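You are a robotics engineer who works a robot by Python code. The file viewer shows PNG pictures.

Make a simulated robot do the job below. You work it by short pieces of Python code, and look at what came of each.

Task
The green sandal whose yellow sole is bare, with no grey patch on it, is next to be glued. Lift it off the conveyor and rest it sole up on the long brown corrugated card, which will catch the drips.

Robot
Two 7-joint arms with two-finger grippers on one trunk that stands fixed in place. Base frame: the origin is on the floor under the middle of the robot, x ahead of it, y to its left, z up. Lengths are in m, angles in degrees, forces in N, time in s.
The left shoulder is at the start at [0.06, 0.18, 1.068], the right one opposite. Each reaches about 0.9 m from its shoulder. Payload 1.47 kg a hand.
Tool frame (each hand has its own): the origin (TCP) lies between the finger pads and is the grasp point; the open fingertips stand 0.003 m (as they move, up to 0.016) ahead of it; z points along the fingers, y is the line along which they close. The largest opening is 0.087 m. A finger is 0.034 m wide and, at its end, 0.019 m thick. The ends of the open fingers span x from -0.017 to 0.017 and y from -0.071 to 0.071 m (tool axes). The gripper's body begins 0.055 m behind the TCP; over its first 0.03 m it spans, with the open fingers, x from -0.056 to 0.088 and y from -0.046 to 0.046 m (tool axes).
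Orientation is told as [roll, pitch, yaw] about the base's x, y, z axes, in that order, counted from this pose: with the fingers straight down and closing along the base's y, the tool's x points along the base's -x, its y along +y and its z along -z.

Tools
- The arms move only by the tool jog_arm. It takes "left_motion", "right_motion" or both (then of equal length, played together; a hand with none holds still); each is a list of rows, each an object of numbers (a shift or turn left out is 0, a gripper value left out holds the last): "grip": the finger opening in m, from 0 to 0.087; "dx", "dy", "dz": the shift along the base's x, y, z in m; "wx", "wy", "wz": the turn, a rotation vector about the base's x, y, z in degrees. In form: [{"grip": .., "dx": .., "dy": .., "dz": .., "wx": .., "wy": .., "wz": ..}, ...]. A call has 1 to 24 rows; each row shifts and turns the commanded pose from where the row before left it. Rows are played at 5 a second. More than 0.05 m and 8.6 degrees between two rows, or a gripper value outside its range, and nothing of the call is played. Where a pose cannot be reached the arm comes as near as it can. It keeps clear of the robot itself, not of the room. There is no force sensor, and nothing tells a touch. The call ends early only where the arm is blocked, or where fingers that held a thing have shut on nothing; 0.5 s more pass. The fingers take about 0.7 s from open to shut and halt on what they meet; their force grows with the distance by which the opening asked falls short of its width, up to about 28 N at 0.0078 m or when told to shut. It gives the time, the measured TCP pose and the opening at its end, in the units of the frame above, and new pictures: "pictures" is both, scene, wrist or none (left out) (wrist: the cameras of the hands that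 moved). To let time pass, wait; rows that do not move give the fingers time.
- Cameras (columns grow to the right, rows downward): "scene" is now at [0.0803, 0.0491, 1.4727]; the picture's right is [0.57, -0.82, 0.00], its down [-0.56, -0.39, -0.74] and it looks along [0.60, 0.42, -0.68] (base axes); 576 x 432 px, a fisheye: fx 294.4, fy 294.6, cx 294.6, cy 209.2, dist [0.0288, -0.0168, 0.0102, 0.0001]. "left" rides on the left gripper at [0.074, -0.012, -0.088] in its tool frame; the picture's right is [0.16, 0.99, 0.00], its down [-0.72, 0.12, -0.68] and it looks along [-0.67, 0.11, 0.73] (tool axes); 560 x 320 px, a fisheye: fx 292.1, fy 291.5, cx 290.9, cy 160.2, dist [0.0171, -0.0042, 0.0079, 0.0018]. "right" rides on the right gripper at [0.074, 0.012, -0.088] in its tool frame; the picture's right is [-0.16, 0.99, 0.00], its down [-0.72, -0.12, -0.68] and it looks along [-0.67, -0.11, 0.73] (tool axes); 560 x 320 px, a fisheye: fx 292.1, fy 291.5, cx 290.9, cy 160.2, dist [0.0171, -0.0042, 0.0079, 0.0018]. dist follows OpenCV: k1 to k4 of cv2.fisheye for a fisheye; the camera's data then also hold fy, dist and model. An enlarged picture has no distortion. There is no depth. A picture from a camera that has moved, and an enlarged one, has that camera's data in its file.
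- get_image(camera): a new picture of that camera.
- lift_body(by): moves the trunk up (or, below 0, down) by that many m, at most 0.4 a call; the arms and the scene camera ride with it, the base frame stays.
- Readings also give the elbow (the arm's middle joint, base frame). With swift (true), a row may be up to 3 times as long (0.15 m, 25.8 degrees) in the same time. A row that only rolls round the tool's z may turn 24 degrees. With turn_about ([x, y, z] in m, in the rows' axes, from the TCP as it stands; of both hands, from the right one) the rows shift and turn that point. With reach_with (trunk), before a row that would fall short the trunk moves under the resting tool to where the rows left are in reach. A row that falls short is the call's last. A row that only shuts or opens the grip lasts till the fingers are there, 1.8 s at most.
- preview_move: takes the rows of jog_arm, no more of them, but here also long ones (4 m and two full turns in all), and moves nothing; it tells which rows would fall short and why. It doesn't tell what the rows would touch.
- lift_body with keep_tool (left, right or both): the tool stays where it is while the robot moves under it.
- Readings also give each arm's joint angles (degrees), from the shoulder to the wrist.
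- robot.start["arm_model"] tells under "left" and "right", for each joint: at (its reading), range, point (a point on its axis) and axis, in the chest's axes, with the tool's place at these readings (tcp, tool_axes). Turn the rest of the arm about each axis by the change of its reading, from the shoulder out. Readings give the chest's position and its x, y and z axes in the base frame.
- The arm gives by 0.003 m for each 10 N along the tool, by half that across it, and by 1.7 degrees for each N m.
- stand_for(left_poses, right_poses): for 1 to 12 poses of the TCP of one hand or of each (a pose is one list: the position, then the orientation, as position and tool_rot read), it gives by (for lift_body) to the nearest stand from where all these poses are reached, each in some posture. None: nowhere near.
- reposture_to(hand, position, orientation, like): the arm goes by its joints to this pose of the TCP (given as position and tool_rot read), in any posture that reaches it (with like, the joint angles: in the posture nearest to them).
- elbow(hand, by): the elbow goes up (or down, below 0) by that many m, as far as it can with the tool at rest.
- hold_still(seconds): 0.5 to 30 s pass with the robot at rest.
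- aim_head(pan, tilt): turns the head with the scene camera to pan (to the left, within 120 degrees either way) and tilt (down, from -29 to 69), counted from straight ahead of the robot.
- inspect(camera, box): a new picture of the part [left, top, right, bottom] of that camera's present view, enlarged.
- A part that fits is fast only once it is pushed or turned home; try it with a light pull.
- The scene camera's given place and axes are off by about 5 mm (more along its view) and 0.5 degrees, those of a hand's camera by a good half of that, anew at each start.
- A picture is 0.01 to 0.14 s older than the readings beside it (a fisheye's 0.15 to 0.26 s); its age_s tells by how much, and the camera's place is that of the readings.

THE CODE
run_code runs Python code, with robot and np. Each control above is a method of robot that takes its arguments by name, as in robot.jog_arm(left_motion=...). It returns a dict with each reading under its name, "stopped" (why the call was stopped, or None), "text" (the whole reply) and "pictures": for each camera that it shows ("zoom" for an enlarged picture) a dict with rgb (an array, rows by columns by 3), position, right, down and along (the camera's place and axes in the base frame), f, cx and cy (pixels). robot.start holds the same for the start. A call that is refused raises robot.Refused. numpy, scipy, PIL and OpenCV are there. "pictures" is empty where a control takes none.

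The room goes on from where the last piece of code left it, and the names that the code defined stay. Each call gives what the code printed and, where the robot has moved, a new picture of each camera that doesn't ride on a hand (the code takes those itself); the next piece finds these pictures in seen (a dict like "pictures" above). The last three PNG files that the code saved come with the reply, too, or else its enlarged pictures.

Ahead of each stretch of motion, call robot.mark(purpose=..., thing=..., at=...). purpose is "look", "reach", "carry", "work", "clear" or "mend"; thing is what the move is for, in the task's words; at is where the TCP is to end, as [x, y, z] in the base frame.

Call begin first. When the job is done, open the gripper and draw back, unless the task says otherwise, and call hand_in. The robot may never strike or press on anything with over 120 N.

Request:
begin()

```text
The code runs in /workdir/runs/start0.
time_s: 0.0
left_position: [0.3144, 0.4126, 1.093]
left_tool_rot: [0.0, 0.0, 0.1]
left_finger_gap: 0.087
left_joint angles: [27.4, -11.6, -1.7, 121.6, -20.3, 61.5, -20.7]
left_elbow: [0.0272, 0.2901, 1.4145]
right_position: [0.4975, 0.0837, 1.0979]
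right_tool_rot: [-0.1, 0.0, 0.0]
right_finger_gap: 0.087
right_joint angles: [-39.6, 35.8, -4.3, 87.7, -14.6, 69.2, 42.5]
right_elbow: [0.2488, -0.1279, 1.3754]
trunk travel left (down, up): [-0.067, 0.163]
chest position: [0.0311, 0.0004, 1.0675]
chest axes: [[1.0, 0.0, 0.0], [0.0, 1.0, 0.0], [0.0, 0.0, 1.0]]
head pan, tilt: [34.9, 42.6]
at 0 s; pictures: scene
```

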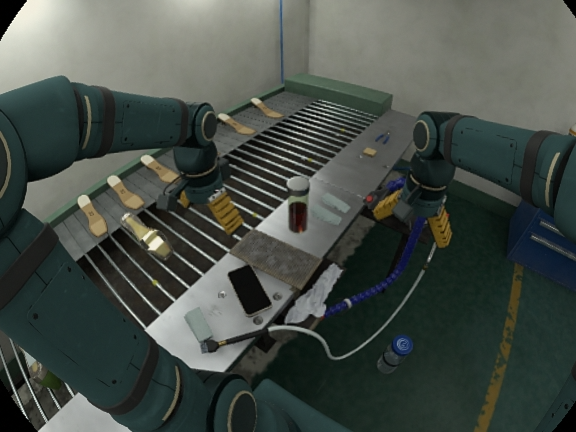

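```python
from PIL import Image
import cv2
print(robot.start.keys())
print(robot.start['text'])
def save(p,name,scale=1):
    im=Image.fromarray(p['rgb'])
    if scale!=1: im=im.resize((int(im.width*scale),int(im.height*scale)),Image.LANCZOS)
    im.save(name)
s0=robot.get_image(camera='scene')['pictures']['scene']
l0=robot.get_image(camera='left')['pictures']['left']
r0=robot.get_image(camera='right')['pictures']['right']
save(s0,'s0.png',2);save(l0,'l0.png',2);save(r0,'r0.png',2)
print({k:v for k,v in s0.items() if k!='rgb'})
print({k:v for k,v in l0.items() if k!='rgb'})
```

```text
dict_keys(['stopped', 'text', 'time_s', 'left_position', 'left_tool_rot', 'left_finger_gap', 'left_joint angles', 'left_elbow', 'right_position', 'right_tool_rot', 'right_finger_gap', 'right_joint angles', 'right_elbow', 'trunk travel left (down, up)', 'chest position', 'chest axes', 'head pan, tilt', 'pictures', 'arm_model'])
time_s: 0.0
left_position: [0.3144, 0.4126, 1.093]
left_tool_rot: [0.0, 0.0, 0.1]
left_finger_gap: 0.087
left_joint angles: [27.4, -11.6, -1.7, 121.6, -20.3, 61.5, -20.7]
left_elbow: [0.0272, 0.2901, 1.4145]
right_position: [0.4975, 0.0837, 1.0979]
right_tool_rot: [-0.1, 0.0, 0.0]
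right_finger_gap: 0.087
right_joint angles: [-39.6, 35.8, -4.3, 87.7, -14.6, 69.2, 42.5]
right_elbow: [0.2488, -0.1279, 1.3754]
trunk travel left (down, up): [-0.067, 0.163]
chest position: [0.0311, 0.0004, 1.0675]
chest axes: [[1.0, 0.0, 0.0], [0.0, 1.0, 0.0], [0.0, 0.0, 1.0]]
head pan, tilt: [34.9, 42.6]
{'position': array([0.0803, 0.0491, 1.4727]), 'right': array([ 0.5726, -0.8198,  0.    ]), 'down': array([-0.5554, -0.3879, -0.7356]), 'along': array([ 0.603 ,  0.4212, -0.6774]), 'f': 294.4, 'cx': 294.6, 'cy': 209.2, 'fy': 294.6, 'dist': array([ 0.0288, -0.0168,  0.0102,  0.0001]), 'model': 'fisheye', 'age_s': 0.178}
{'position': array([0.2389, 0.398 , 1.1838]), 'right': array([-1.580e-01,  9.874e-01, -1.000e-04]), 'down': array([0.7235, 0.1158, 0.6806]), 'along': array([ 0.6721,  0.1074, -0.7327]), 'f': 292.1, 'cx': 290.9, 'cy': 160.2, 'fy': 291.5, 'dist': array([ 0.0171, -0.0042,  0.0079,  0.0018]), 'model': 'fisheye', 'age_s': 0.226}
at 0 s; pictures: s0.png, l0.png, r0.png
```

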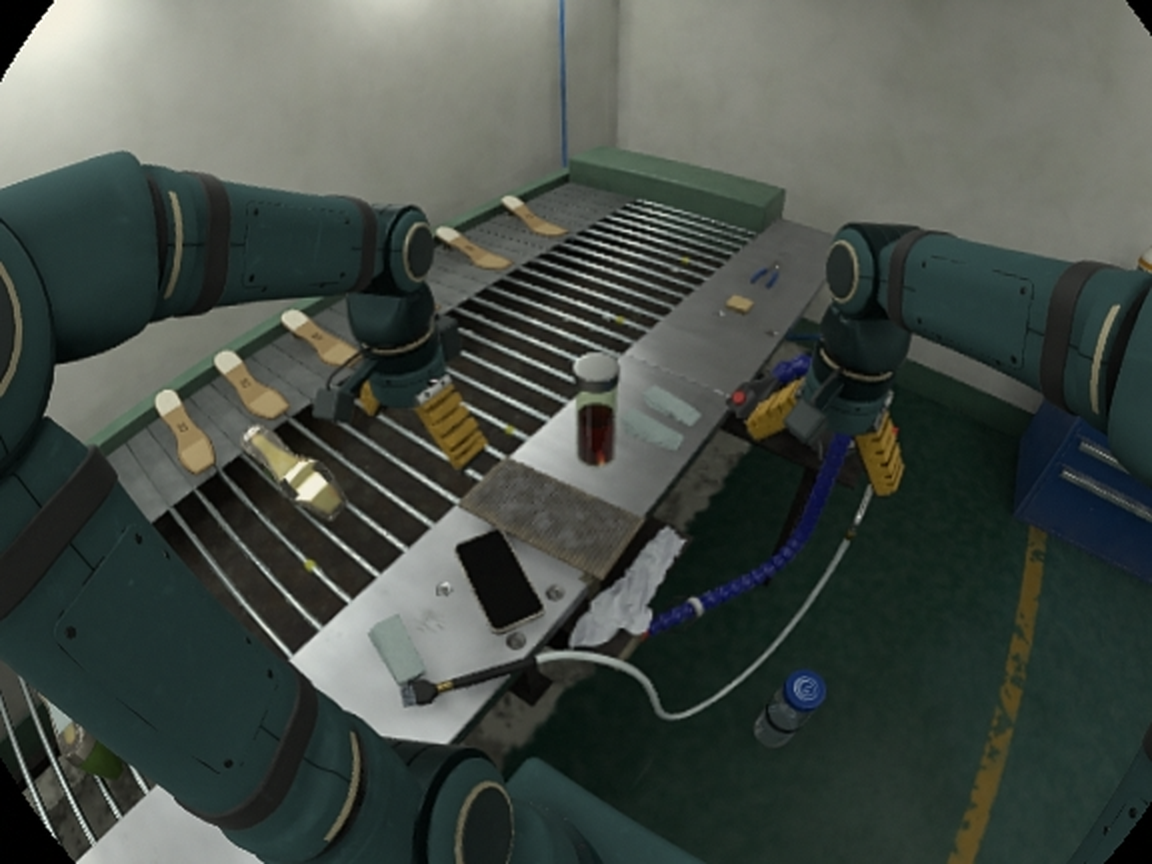

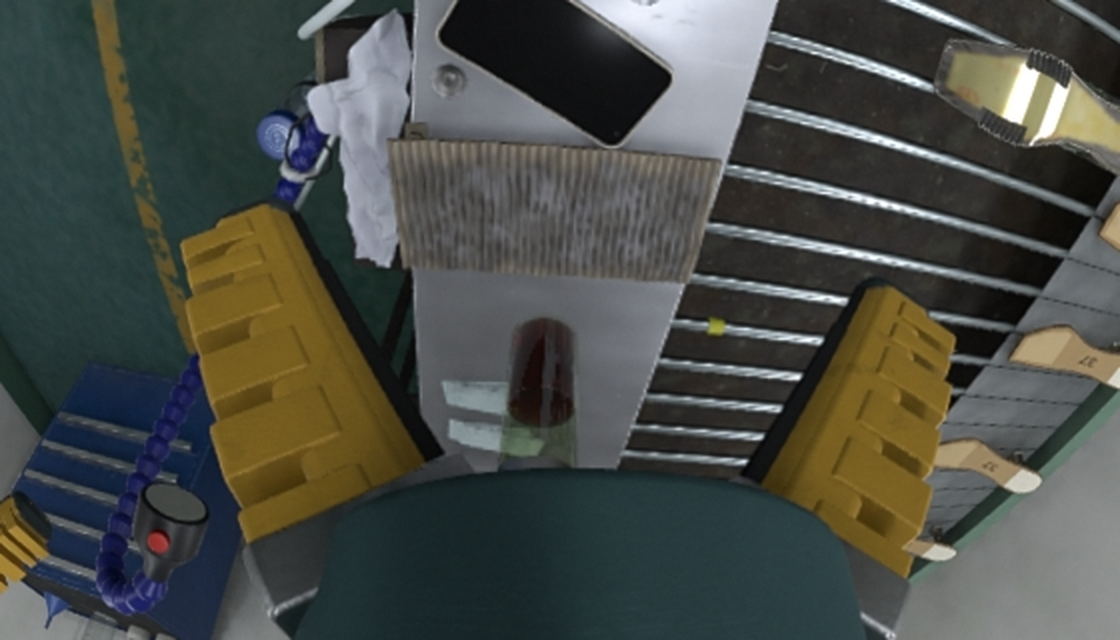

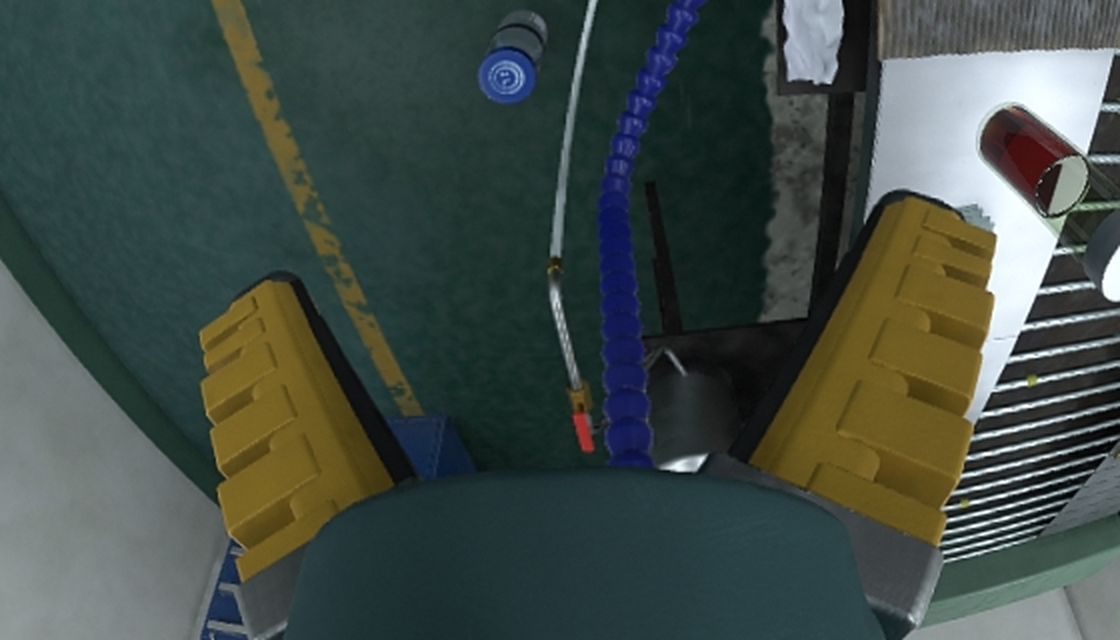

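```python
robot.mark(purpose='look',thing='green sandals on the conveyor',at=[0.3144,0.4126,1.093])
r=robot.aim_head(pan=95,tilt=48)
print(r['text'])
s1=r['pictures']['scene']
save(s1,'s1.png',2)
print({k:v for k,v in s1.items() if k!='rgb'})
```

```text
time_s: 1.7
left_position: [0.3144, 0.4126, 1.093]
left_tool_rot: [0.0, 0.0, 0.1]
left_finger_gap: 0.087
left_joint angles: [27.4, -11.6, -1.7, 121.6, -20.3, 61.5, -20.7]
left_elbow: [0.0272, 0.2901, 1.4145]
right_position: [0.4975, 0.0837, 1.0979]
right_tool_rot: [-0.1, 0.0, 0.0]
right_finger_gap: 0.087
right_joint angles: [-39.6, 35.8, -4.3, 87.7, -14.6, 69.2, 42.5]
right_elbow: [0.2488, -0.1279, 1.3754]
trunk travel left (down, up): [-0.067, 0.163]
chest position: [0.0311, 0.0004, 1.0675]
chest axes: [[1.0, 0.0, 0.0], [0.0, 1.0, 0.0], [0.0, 0.0, 1.0]]
head pan, tilt: [95.1, 48.1]
{'position': array([0.0029, 0.0808, 1.4647]), 'right': array([0.9961, 0.0884, 0.    ]), 'down': array([ 0.0657, -0.7411, -0.6682]), 'along': array([-0.059 ,  0.6656, -0.744 ]), 'f': 294.4, 'cx': 294.6, 'cy': 209.2, 'fy': 294.6, 'dist': array([ 0.0288, -0.0168,  0.0102,  0.0001]), 'model': 'fisheye', 'age_s': 0.177}
at 2 s; pictures: scene, s1.png
```

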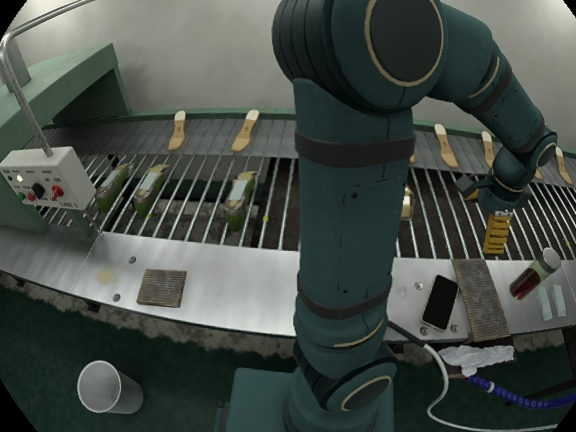

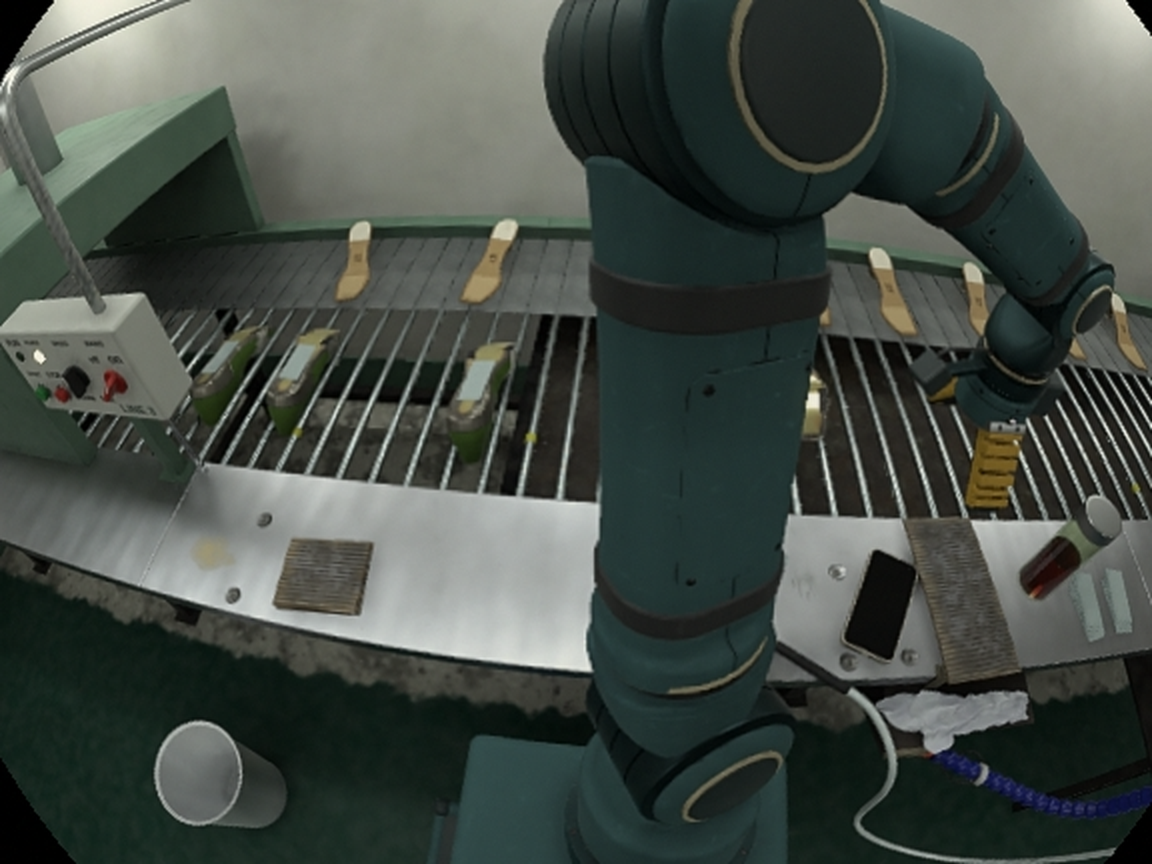

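```python
def ray(p,u,v):
    fx=p['f'];fy=p.get('fy',fx)
    x=(u-p['cx'])/fx;y=(v-p['cy'])/fy
    if p.get('model')=='fisheye':
        k=p['dist'];td=np.hypot(x,y);t=td
        for _ in range(20):
            t=td/(1+k[0]*t**2+k[1]*t**4+k[2]*t**6+k[3]*t**8)
        s=np.sin(t)/td if td>1e-9 else 1
        d=np.array([x*s,y*s,np.cos(t)])
    else:
        d=np.array([x,y,1.]);d/=np.linalg.norm(d)
    return d[0]*np.array(p['right'])+d[1]*np.array(p['down'])+d[2]*np.array(p['along'])
def proj(p,X):
    d=np.array(X,float)-p['position']
    c=np.array([d@p['right'],d@p['down'],d@p['along']])
    fx=p['f'];fy=p.get('fy',fx)
    if p.get('model')=='fisheye':
        r=np.hypot(c[0],c[1]);t=np.arctan2(r,c[2]);k=p['dist']
        td=t*(1+k[0]*t**2+k[1]*t**4+k[2]*t**6+k[3]*t**8)
        return np.array([p['cx']+fx*td*c[0]/r,p['cy']+fy*td*c[1]/r])
    return np.array([p['cx']+fx*c[0]/c[2],p['cy']+fy*c[1]/c[2]])
def onz(p,u,v,z):
    d=ray(p,u,v);o=np.array(p['position']);return o+d*(z-o[2])/d[2]
def tri(obs):
    A=np.zeros((3,3));b=np.zeros(3)
    for p,u,v in obs:
        d=ray(p,u,v);M=np.eye(3)-np.outer(d,d);A+=M;b+=M@p['position']
    X=np.linalg.solve(A,b)
    return X,[np.round(proj(p,X)-[u,v],1) for p,u,v in obs]
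np.set_printoptions(precision=4,suppress=True)
# card corners
print(tri([(s0,507/2,459/2),(l0,691/2,283/2),(s1,970/2,518/2)]))
print(tri([(s0,459/2,504/2),(l0,722/2,159/2),(s1,905/2,518/2)]))
print(tri([(s0,645/2,519/2),(l0,403/2,267/2),(s1,1020/2,670/2)]))
print(tri([(s0,602/2,579/2),(l0,388/2,139/2),(s1,947/2,683/2)]))
z1=robot.inspect(camera='scene',box=[190,150,310,250])['pictures']['zoom'];save(z1,'z1.png')
z2=robot.inspect(camera='scene',box=[80,145,190,235])['pictures']['zoom'];save(z2,'z2.png')
print(z1['rgb'].shape)
for u,v in [(240,195),(150,185),(112,182),(300,200),(400,200)]: print(onz(s1,u,v,0.85))
print(onz(s0,40,370,0.85))
```

```text
(array([0.562 , 0.5516, 0.7603]), [array([ 0.7, -2. ]), array([-1.2, -0.7]), array([-1.8,  0.2])])
(array([0.4271, 0.536 , 0.7793]), [array([-0.3, -0.9]), array([-1.9,  2. ]), array([-1.8,  0.3])])
(array([0.5692, 0.288 , 0.7791]), [array([ 0.4, -1.1]), array([-0.2, -0.7]), array([-0.8,  0.2])])
(array([0.4424, 0.2799, 0.7823]), [array([ 0.3, -0.4]), array([-0.1, -0.2]), array([-0.4,  0. ])])
(576, 576, 3)
[-0.2123  0.6728  0.85  ]
[-0.5315  0.6955  0.85  ]
[-0.701   0.7024  0.85  ]
[-0.0335  0.6677  0.85  ]
[0.267  0.6958 0.85  ]
[-0.2161  0.6185  0.85  ]
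at 2 s; pictures: z1.png, z2.png
```

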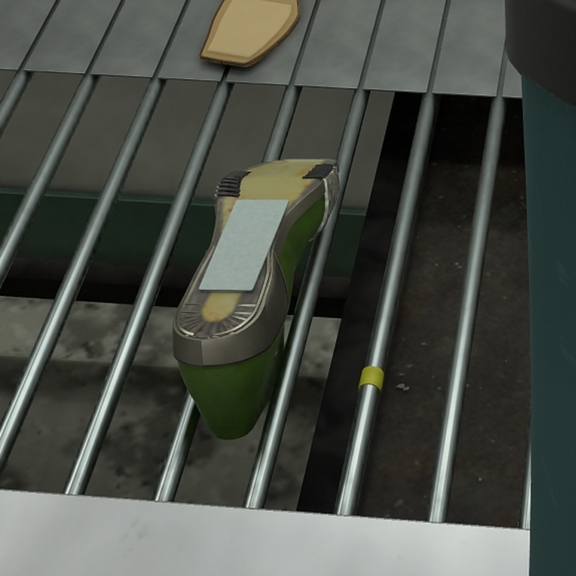

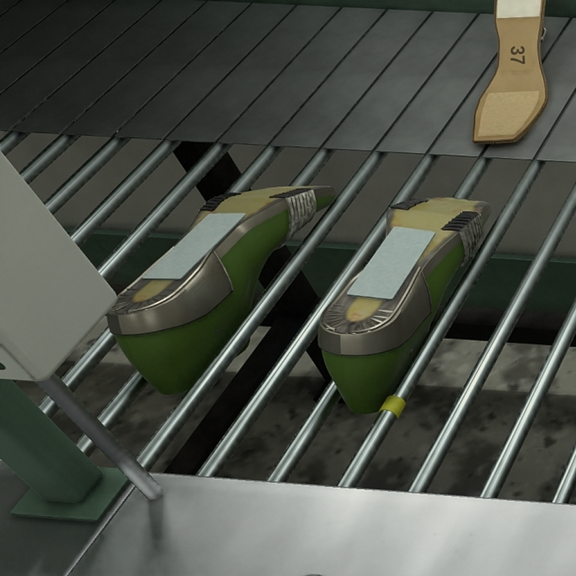

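```python
z3=robot.inspect(camera='scene',box=[380,170,440,230])['pictures']['zoom']
zc1=robot.inspect(camera='scene',box=[410,235,540,365])['pictures']['zoom']
zl=robot.inspect(camera='left',box=[450,0,560,110])['pictures']['zoom'];save(zl,'zl.png')
robot.mark(purpose='look',thing='green sandal with the bare yellow sole',at=[0.3144,0.4126,1.093])
r=robot.aim_head(pan=50,tilt=45)
s2=r['pictures']['scene']
c=proj(s2,[0.29,0.73,0.83]);print(c)
z4=robot.inspect(camera='scene',box=[int(c[0]-48),int(c[1]-48),int(c[0]+48),int(c[1]+48)])['pictures']['zoom'];save(z4,'z4.png',1.5)
save(s2,'s2.png',2)
```

```text
[214.4381 205.1059]
at 3 s; pictures: scene, zl.png, z4.png, s2.png
```

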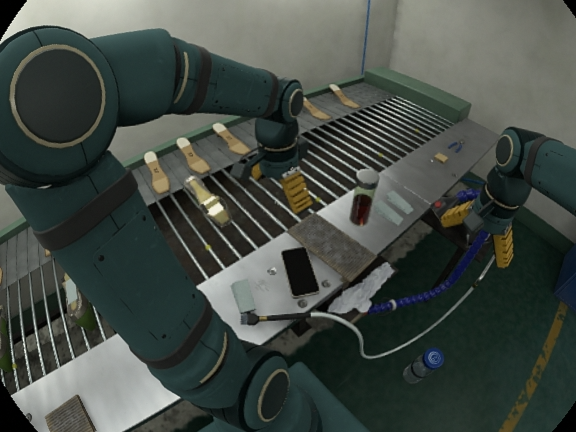

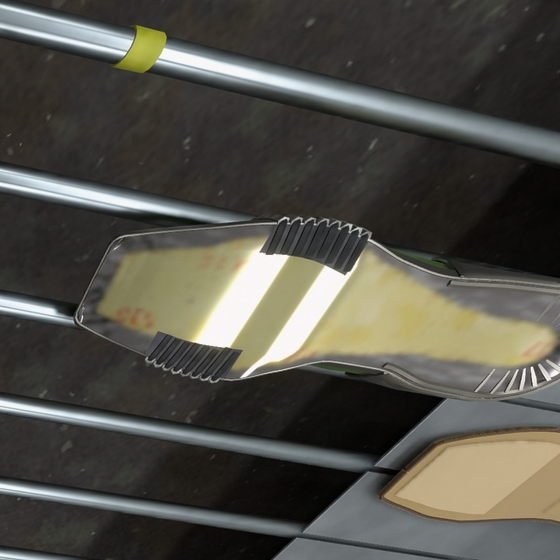

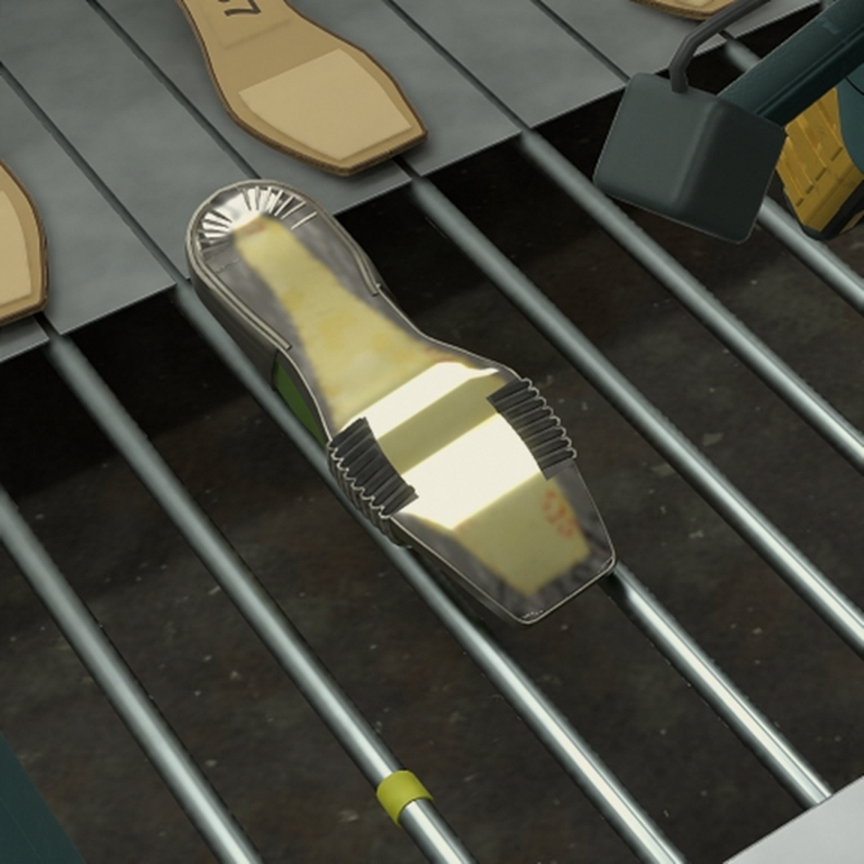

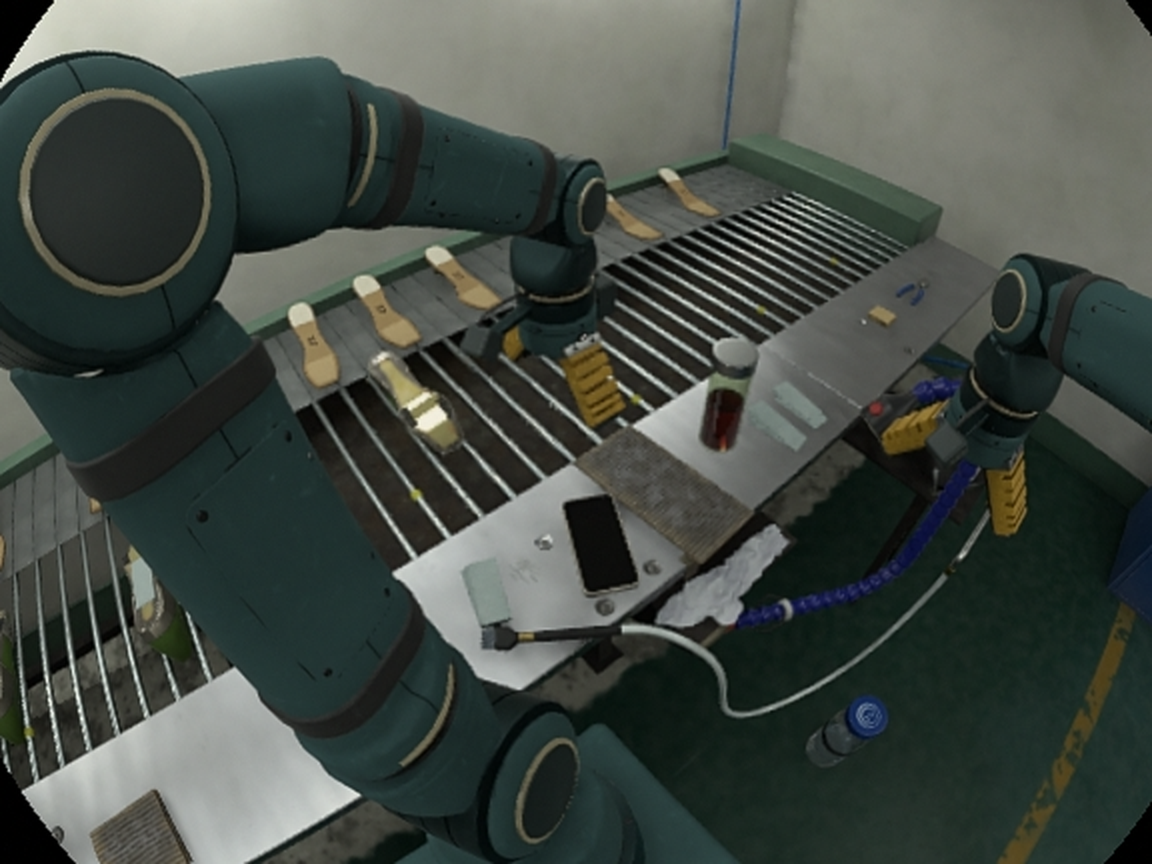

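```python
k=1.5
pairs={'toe-x':((530,622),(115,238)),'toe+x':((615,565),(76,320)),
's+h':((487,399),(242,350)),'s+t':((545,478),(158,333)),'s-h':((362,418),(348,275)),'s-t':((417,497),(262,252)),
'c-':((290,348),(448,283)),'c+':((378,294),(385,365)),'yellowtag':((403,797),(141,48)),'red':((252,229),(537,351)),'35':((560,513),(135,320))}
for n,(a,b) in pairs.items():
    print(n,*tri([(z4,a[0]/k,a[1]/k),(zl,*b)]))
save(z3,'z3.png',1.5);save(zc1,'zc1.png',1.5)
save(z1,'z1.png',1.5)
```

```text
toe-x [0.2822 0.6951 0.7616] [array([-6.4, -3. ]), array([-9. ,  2.8])]
toe+x [0.3305 0.7168 0.7418] [array([-6., -2.]), array([-7.2,  2.7])]
s+h [0.3129 0.7602 0.8177] [array([-4.8, -5.9]), array([-10.2,  -1.4])]
s+t [0.3204 0.7409 0.7814] [array([-4.9, -3.2]), array([-7.6,  1. ])]
s-h [0.2706 0.7815 0.8186] [array([-4.1, -6.9]), array([-11.4,  -2.5])]
s-t [0.2708 0.7469 0.8003] [array([-5.4, -5.6]), array([-11.2,  -0.1])]
c- [0.2639 0.8198 0.8326] [array([-2.2, -6.6]), array([-9.1, -4. ])]
c+ [0.3    0.8077 0.8488] [array([-1.8, -6.9]), array([-8.2, -4.8])]
yellowtag [0.206  0.6588 0.7509] [array([-6., -3.]), array([-9.6,  3.9])]
red [0.281  0.8771 0.8485] [array([-0.3, -7.3]), array([-6.8, -6.7])]
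35 [0.3184 0.7301 0.7711] [array([-5.8, -3.2]), array([-8.4,  1.7])]
at 3 s; pictures: z3.png, zc1.png, z1.png
```

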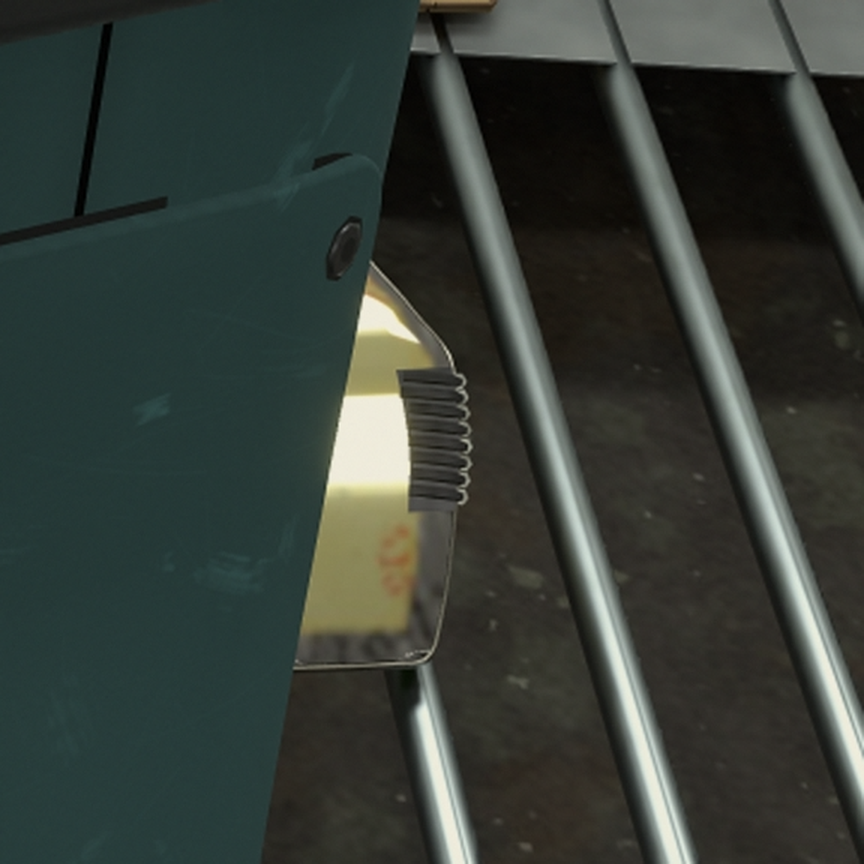

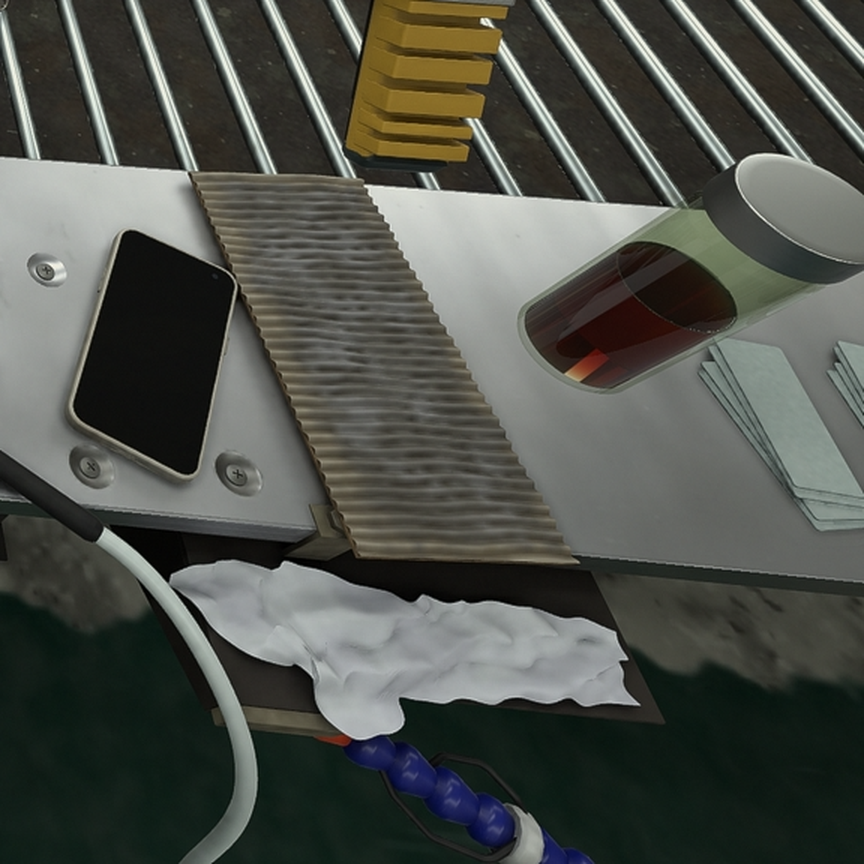

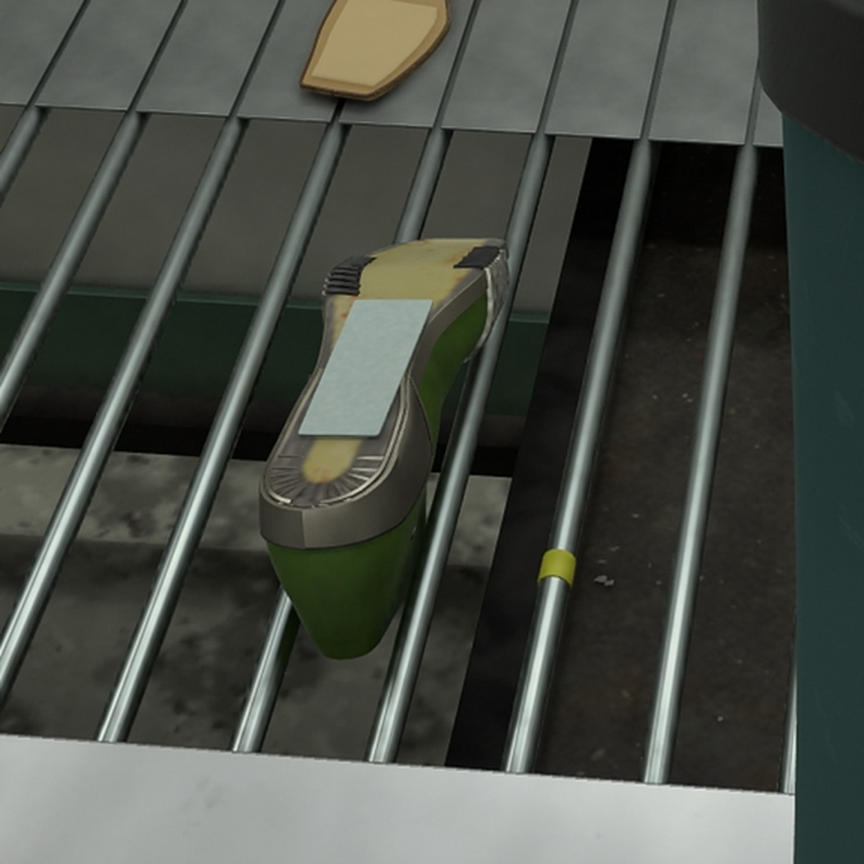

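```python
print(robot.start['arm_model']['left'])
for yaw in (90,-90):
    rows=[dict(dx=-0.025,dy=0.27,dz=-0.09,wz=yaw),dict(dy=0.12,dz=-0.09),dict(dz=-0.1),dict(dz=0.12),dict(dx=0.21,dy=-0.37),dict(dz=-0.09)]
    print(yaw,robot.preview_move(left_motion=rows)['text'])
```

```text
{'at': [27.44, -11.6, -1.71, 121.58, -20.32, 61.49, -20.7], 'range': [[-129.0, 129.0], [-84.0, 118.0], [-147.0, 147.0], [2.0, 147.0], [-164.0, 164.0], [-115.0, 115.0], [-172.0, 172.0]], 'point': [[0.03, 0.1229, -0.1556], [0.03, 0.1797, 0.0], [0.0105, 0.2069, 0.104], [-0.0029, 0.2897, 0.3475], [0.0966, 0.3412, 0.3271], [0.2844, 0.4122, 0.218], [0.2844, 0.4122, 0.148]], 'axis': [[0.0, 0.3429, 0.9394], [-0.4608, 0.8337, -0.3043], [0.1785, -0.2489, -0.952], [-0.4866, 0.8186, -0.3052], [-0.822, -0.3107, 0.4773], [-0.3536, 0.9354, 0.0], [0.0, 0.0, 1.0]], 'slides': [False, False, False, False, False, False, False], 'tcp': [0.2844, 0.4122, 0.0256], 'tool_axes': [[-1.0, -0.0001, 0.0], [-0.0001, 1.0, 0.0], [0.0, 0.0, -1.0]]}
90 every row is in reach
-90 every row is in reach
at 3 s; pictures: scene
```

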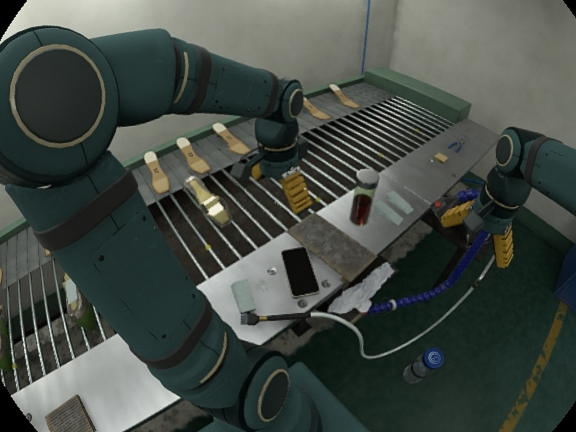

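```python
from scipy.spatial.transform import Rotation as Rot
R0=np.diag([-1.,1,-1])
def Rof(rpy): return Rot.from_euler('xyz',rpy,degrees=True)
cmd_p=np.array(robot.start['left_position'],float);cmd_R=Rof(robot.start['left_tool_rot'])
def rows_from(ps,Rs,grips=None):
    global cmd_p,cmd_R
    rows=[];p=cmd_p;R=cmd_R
    for i,(q,S) in enumerate(zip(ps,Rs)):
        d=q-p;w=(S*R.inv()).as_rotvec(degrees=True)
        row=dict(dx=float(d[0]),dy=float(d[1]),dz=float(d[2]),wx=float(w[0]),wy=float(w[1]),wz=float(w[2]))
        if grips is not None and grips[i] is not None: row['grip']=float(grips[i])
        rows.append(row);p=q;R=S
    return rows
def line(p1,R1,n):
    t=np.arange(1,n+1)/n;s=(1-np.cos(np.pi*t))/2
    w=(R1*cmd_R.inv()).as_rotvec()
    return [cmd_p+(np.array(p1)-cmd_p)*a for a in s],[Rot.from_rotvec(w*a)*cmd_R for a in s]
def play(ps,Rs,grips=None,pictures='both'):
    global cmd_p,cmd_R
    r=robot.jog_arm(left_motion=rows_from(ps,Rs,grips),pictures=pictures)
    cmd_p=ps[-1];cmd_R=Rs[-1]
    print(r['stopped'],r['left_position'],r['left_tool_rot'],r['left_finger_gap'],r['left_joint angles'],r['left_elbow'])
    return r
robot.mark(purpose='reach',thing='green sandal with the bare yellow sole',at=[0.29,0.67,0.99])
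r=play(*line([0.29,0.67,0.99],Rof([0,0,90]),17))
l1=robot.get_image(camera='left')['pictures']['left'];save(l1,'l1.png',2)
s3=robot.get_image(camera='scene')['pictures']['scene'];save(s3,'s3.png',2)
c=proj(l1,[0.29,0.79,0.82]);print(c)
zl1=robot.inspect(camera='left',box=[int(c[0]-110),0,int(c[0]+110),220])['pictures']['zoom'];save(zl1,'zl1.png',1.5)
```

```text
None [0.29, 0.6693, 0.99] [-0.3, 0.0, 89.9] 0.087 [45.8, 18.6, -20.2, 88.8, -2.5, 55.6, 26.8] [0.1549, 0.4007, 1.3415]
[273.6336 130.2683]
at 7 s; pictures: scene, l1.png, s3.png, zl1.png
```

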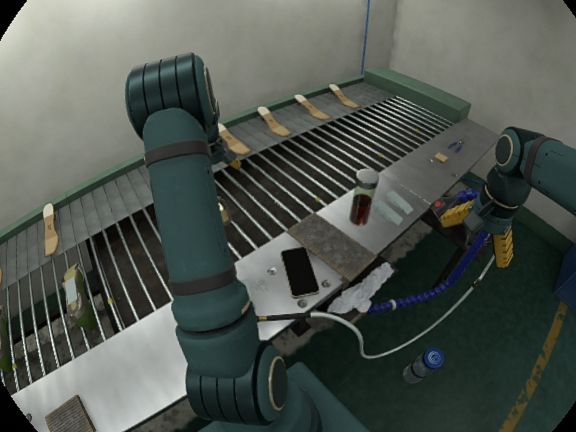

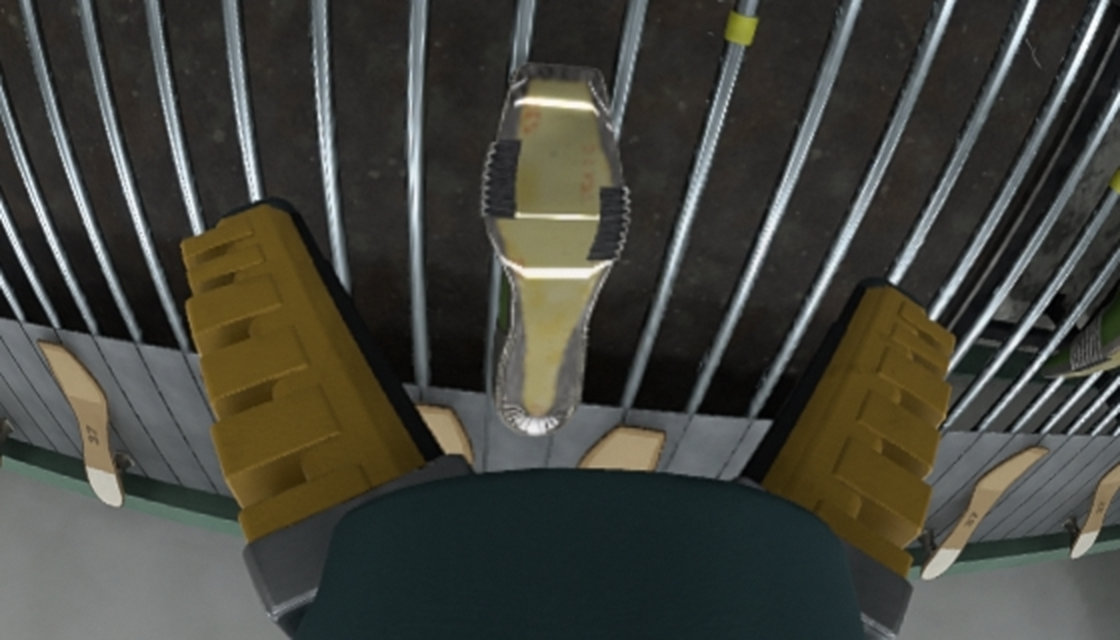

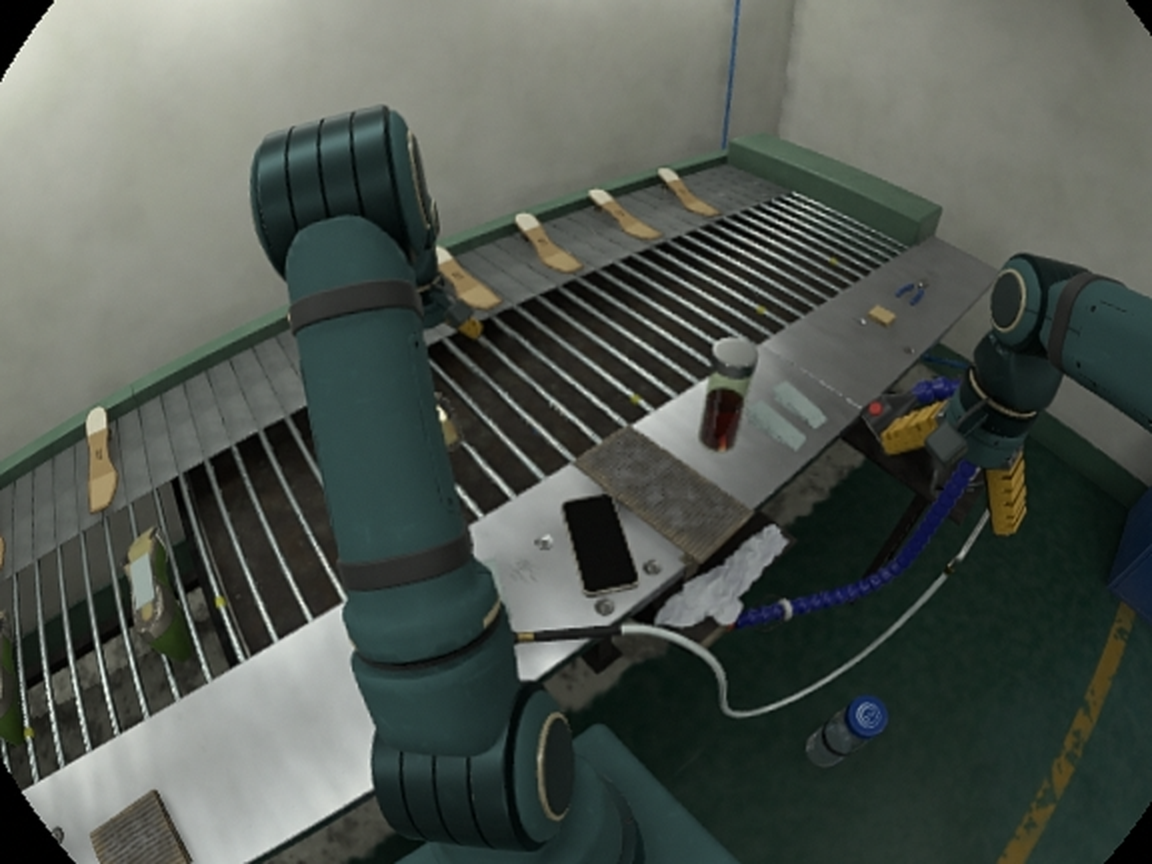

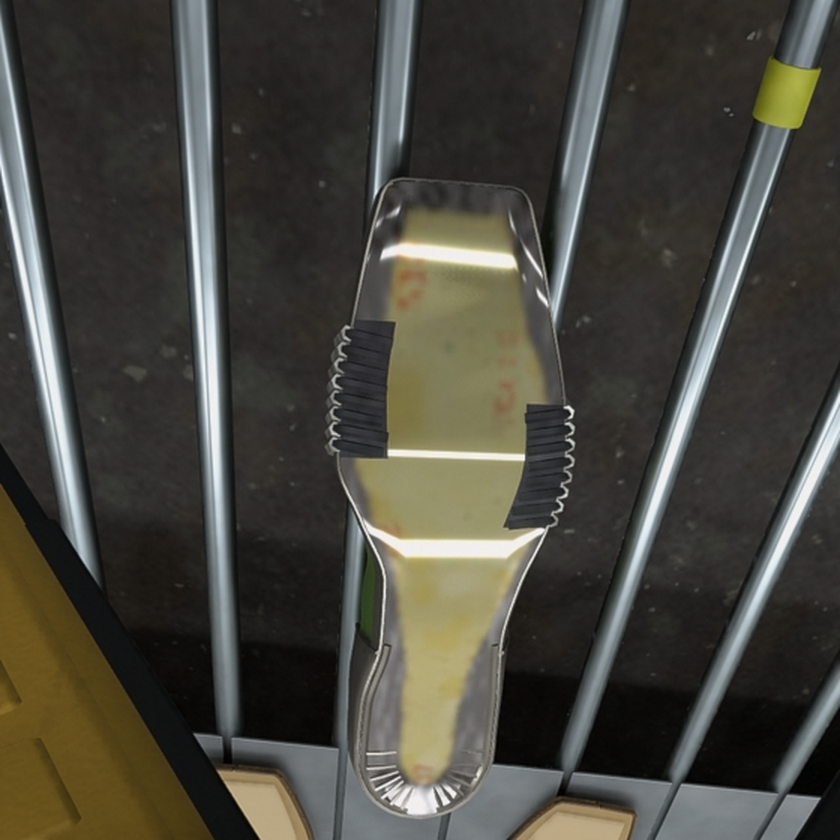

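```python
p3={'toe-x':(526,190),'toe+x':(390,181),'s+h':(388,458),'s+t':(395,322),'s-h':(504,528),'s-t':(527,404),'c-':(495,645),'c+':(387,646),'yellowtag':(786,93),'red':(423,773),'35':(412,285)}
OBS={}
for n,(a,b) in pairs.items():
    c=p3[n]
    OBS[n]=[('s',z4,a[0]/k,a[1]/k),('l',zl,*b),('l',zl1,c[0]/k,c[1]/k)]
    print(n,*tri([o[1:] for o in OBS[n]]),'| hand only',*tri([o[1:] for o in OBS[n][1:]]))
OBS['s+h'].append(('s',z3,398/k,371/k));OBS['s+t'].append(('s',z3,409/k,511/k))
zn=robot.inspect(camera='left',box=[480,125,560,205])['pictures']['zoom'];save(zn,'zn.png',1.5)
zn2=robot.inspect(camera='scene',box=[38,255,122,339])['pictures']['zoom'];save(zn2,'zn2.png',1.5)
zc2=robot.inspect(camera='scene',box=[255,165,405,315])['pictures']['zoom'];save(zc2,'zc2.png',1.5)
```

```text
toe-x [0.2795 0.6922 0.7668] [array([-9.6, -3.8]), array([-5.2, -1.3]), array([-6.8, -5.9])] | hand only [0.2777 0.6913 0.7739] [array([ 2.9, -2.2]), array([-2.5, -2.2])]
toe+x [0.322  0.6978 0.7659] [array([-7.8, -4.7]), array([-6. , -3.8]), array([-7.2, -3. ])] | hand only [0.3191 0.6932 0.7799] [array([ 2.6, -2.3]), array([-3.1, -2.1])]
s+h [0.3125 0.7653 0.8146] [array([-8.7, -6.3]), array([-5.4, -2.7]), array([-5.7, -6.6])] | hand only [0.3103 0.7616 0.8237] [array([ 3.7, -1.8]), array([-2.4, -2.3])]
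s+t [0.3151 0.7293 0.795 ] [array([-6.9, -4.6]), array([-4.2, -3.6]), array([-6.5, -4.2])] | hand only [0.3129 0.7249 0.8058] [array([ 3.4, -2.3]), array([-3.1, -2.3])]
s-h [0.27   0.7852 0.8173] [array([-7.4, -8.1]), array([-6.5, -3.2]), array([-3.3, -6.3])] | hand only [0.2695 0.781  0.8265] [array([ 2.7, -0.7]), array([-0.9, -1.7])]
s-t [0.2692 0.746  0.8029] [array([-8. , -6.6]), array([-6.6, -2.5]), array([-4.4, -5.4])] | hand only [0.2684 0.7428 0.812 ] [array([ 2.3, -1. ]), array([-1.1, -1.5])]
c- [0.2649 0.8312 0.8256] [array([-6.4, -8.4]), array([-5.2, -1.7]), array([-1.2, -7.3])] | hand only [0.2645 0.8314 0.8295] [array([ 3.5, -0.3]), array([-0.6, -2. ])]
c+ [0.3041 0.8299 0.8333] [array([-7.3, -8.7]), array([-5.5, -1.4]), array([-1.4, -8.2])] | hand only [0.3034 0.832  0.8358] [array([ 3.2, -0.3]), array([-0.8, -2. ])]
yellowtag [0.2045 0.656  0.7562] [array([-8.2, -4.4]), array([-6., -1.]), array([-4.8, -4.8])] | hand only [0.2042 0.6558 0.7626] [array([ 1.8, -1.5]), array([-1.1, -1.3])]
red [0.2832 0.8903 0.8413] [array([ -3.4, -10. ]), array([-5.1, -3.2]), array([ 1.1, -6.4])] | hand only [0.2835 0.887  0.8476] [array([1.8, 0.9]), array([ 0.4, -1.4])]
35 [0.3127 0.7205 0.7836] [array([-9.5, -4.6]), array([-3.7, -3.9]), array([-9.3, -6.8])] | hand only [0.3101 0.7174 0.7937] [array([ 5.1, -3.8]), array([-4.8, -3.6])]
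at 7 s; pictures: zn.png, zn2.png, zc2.png
```

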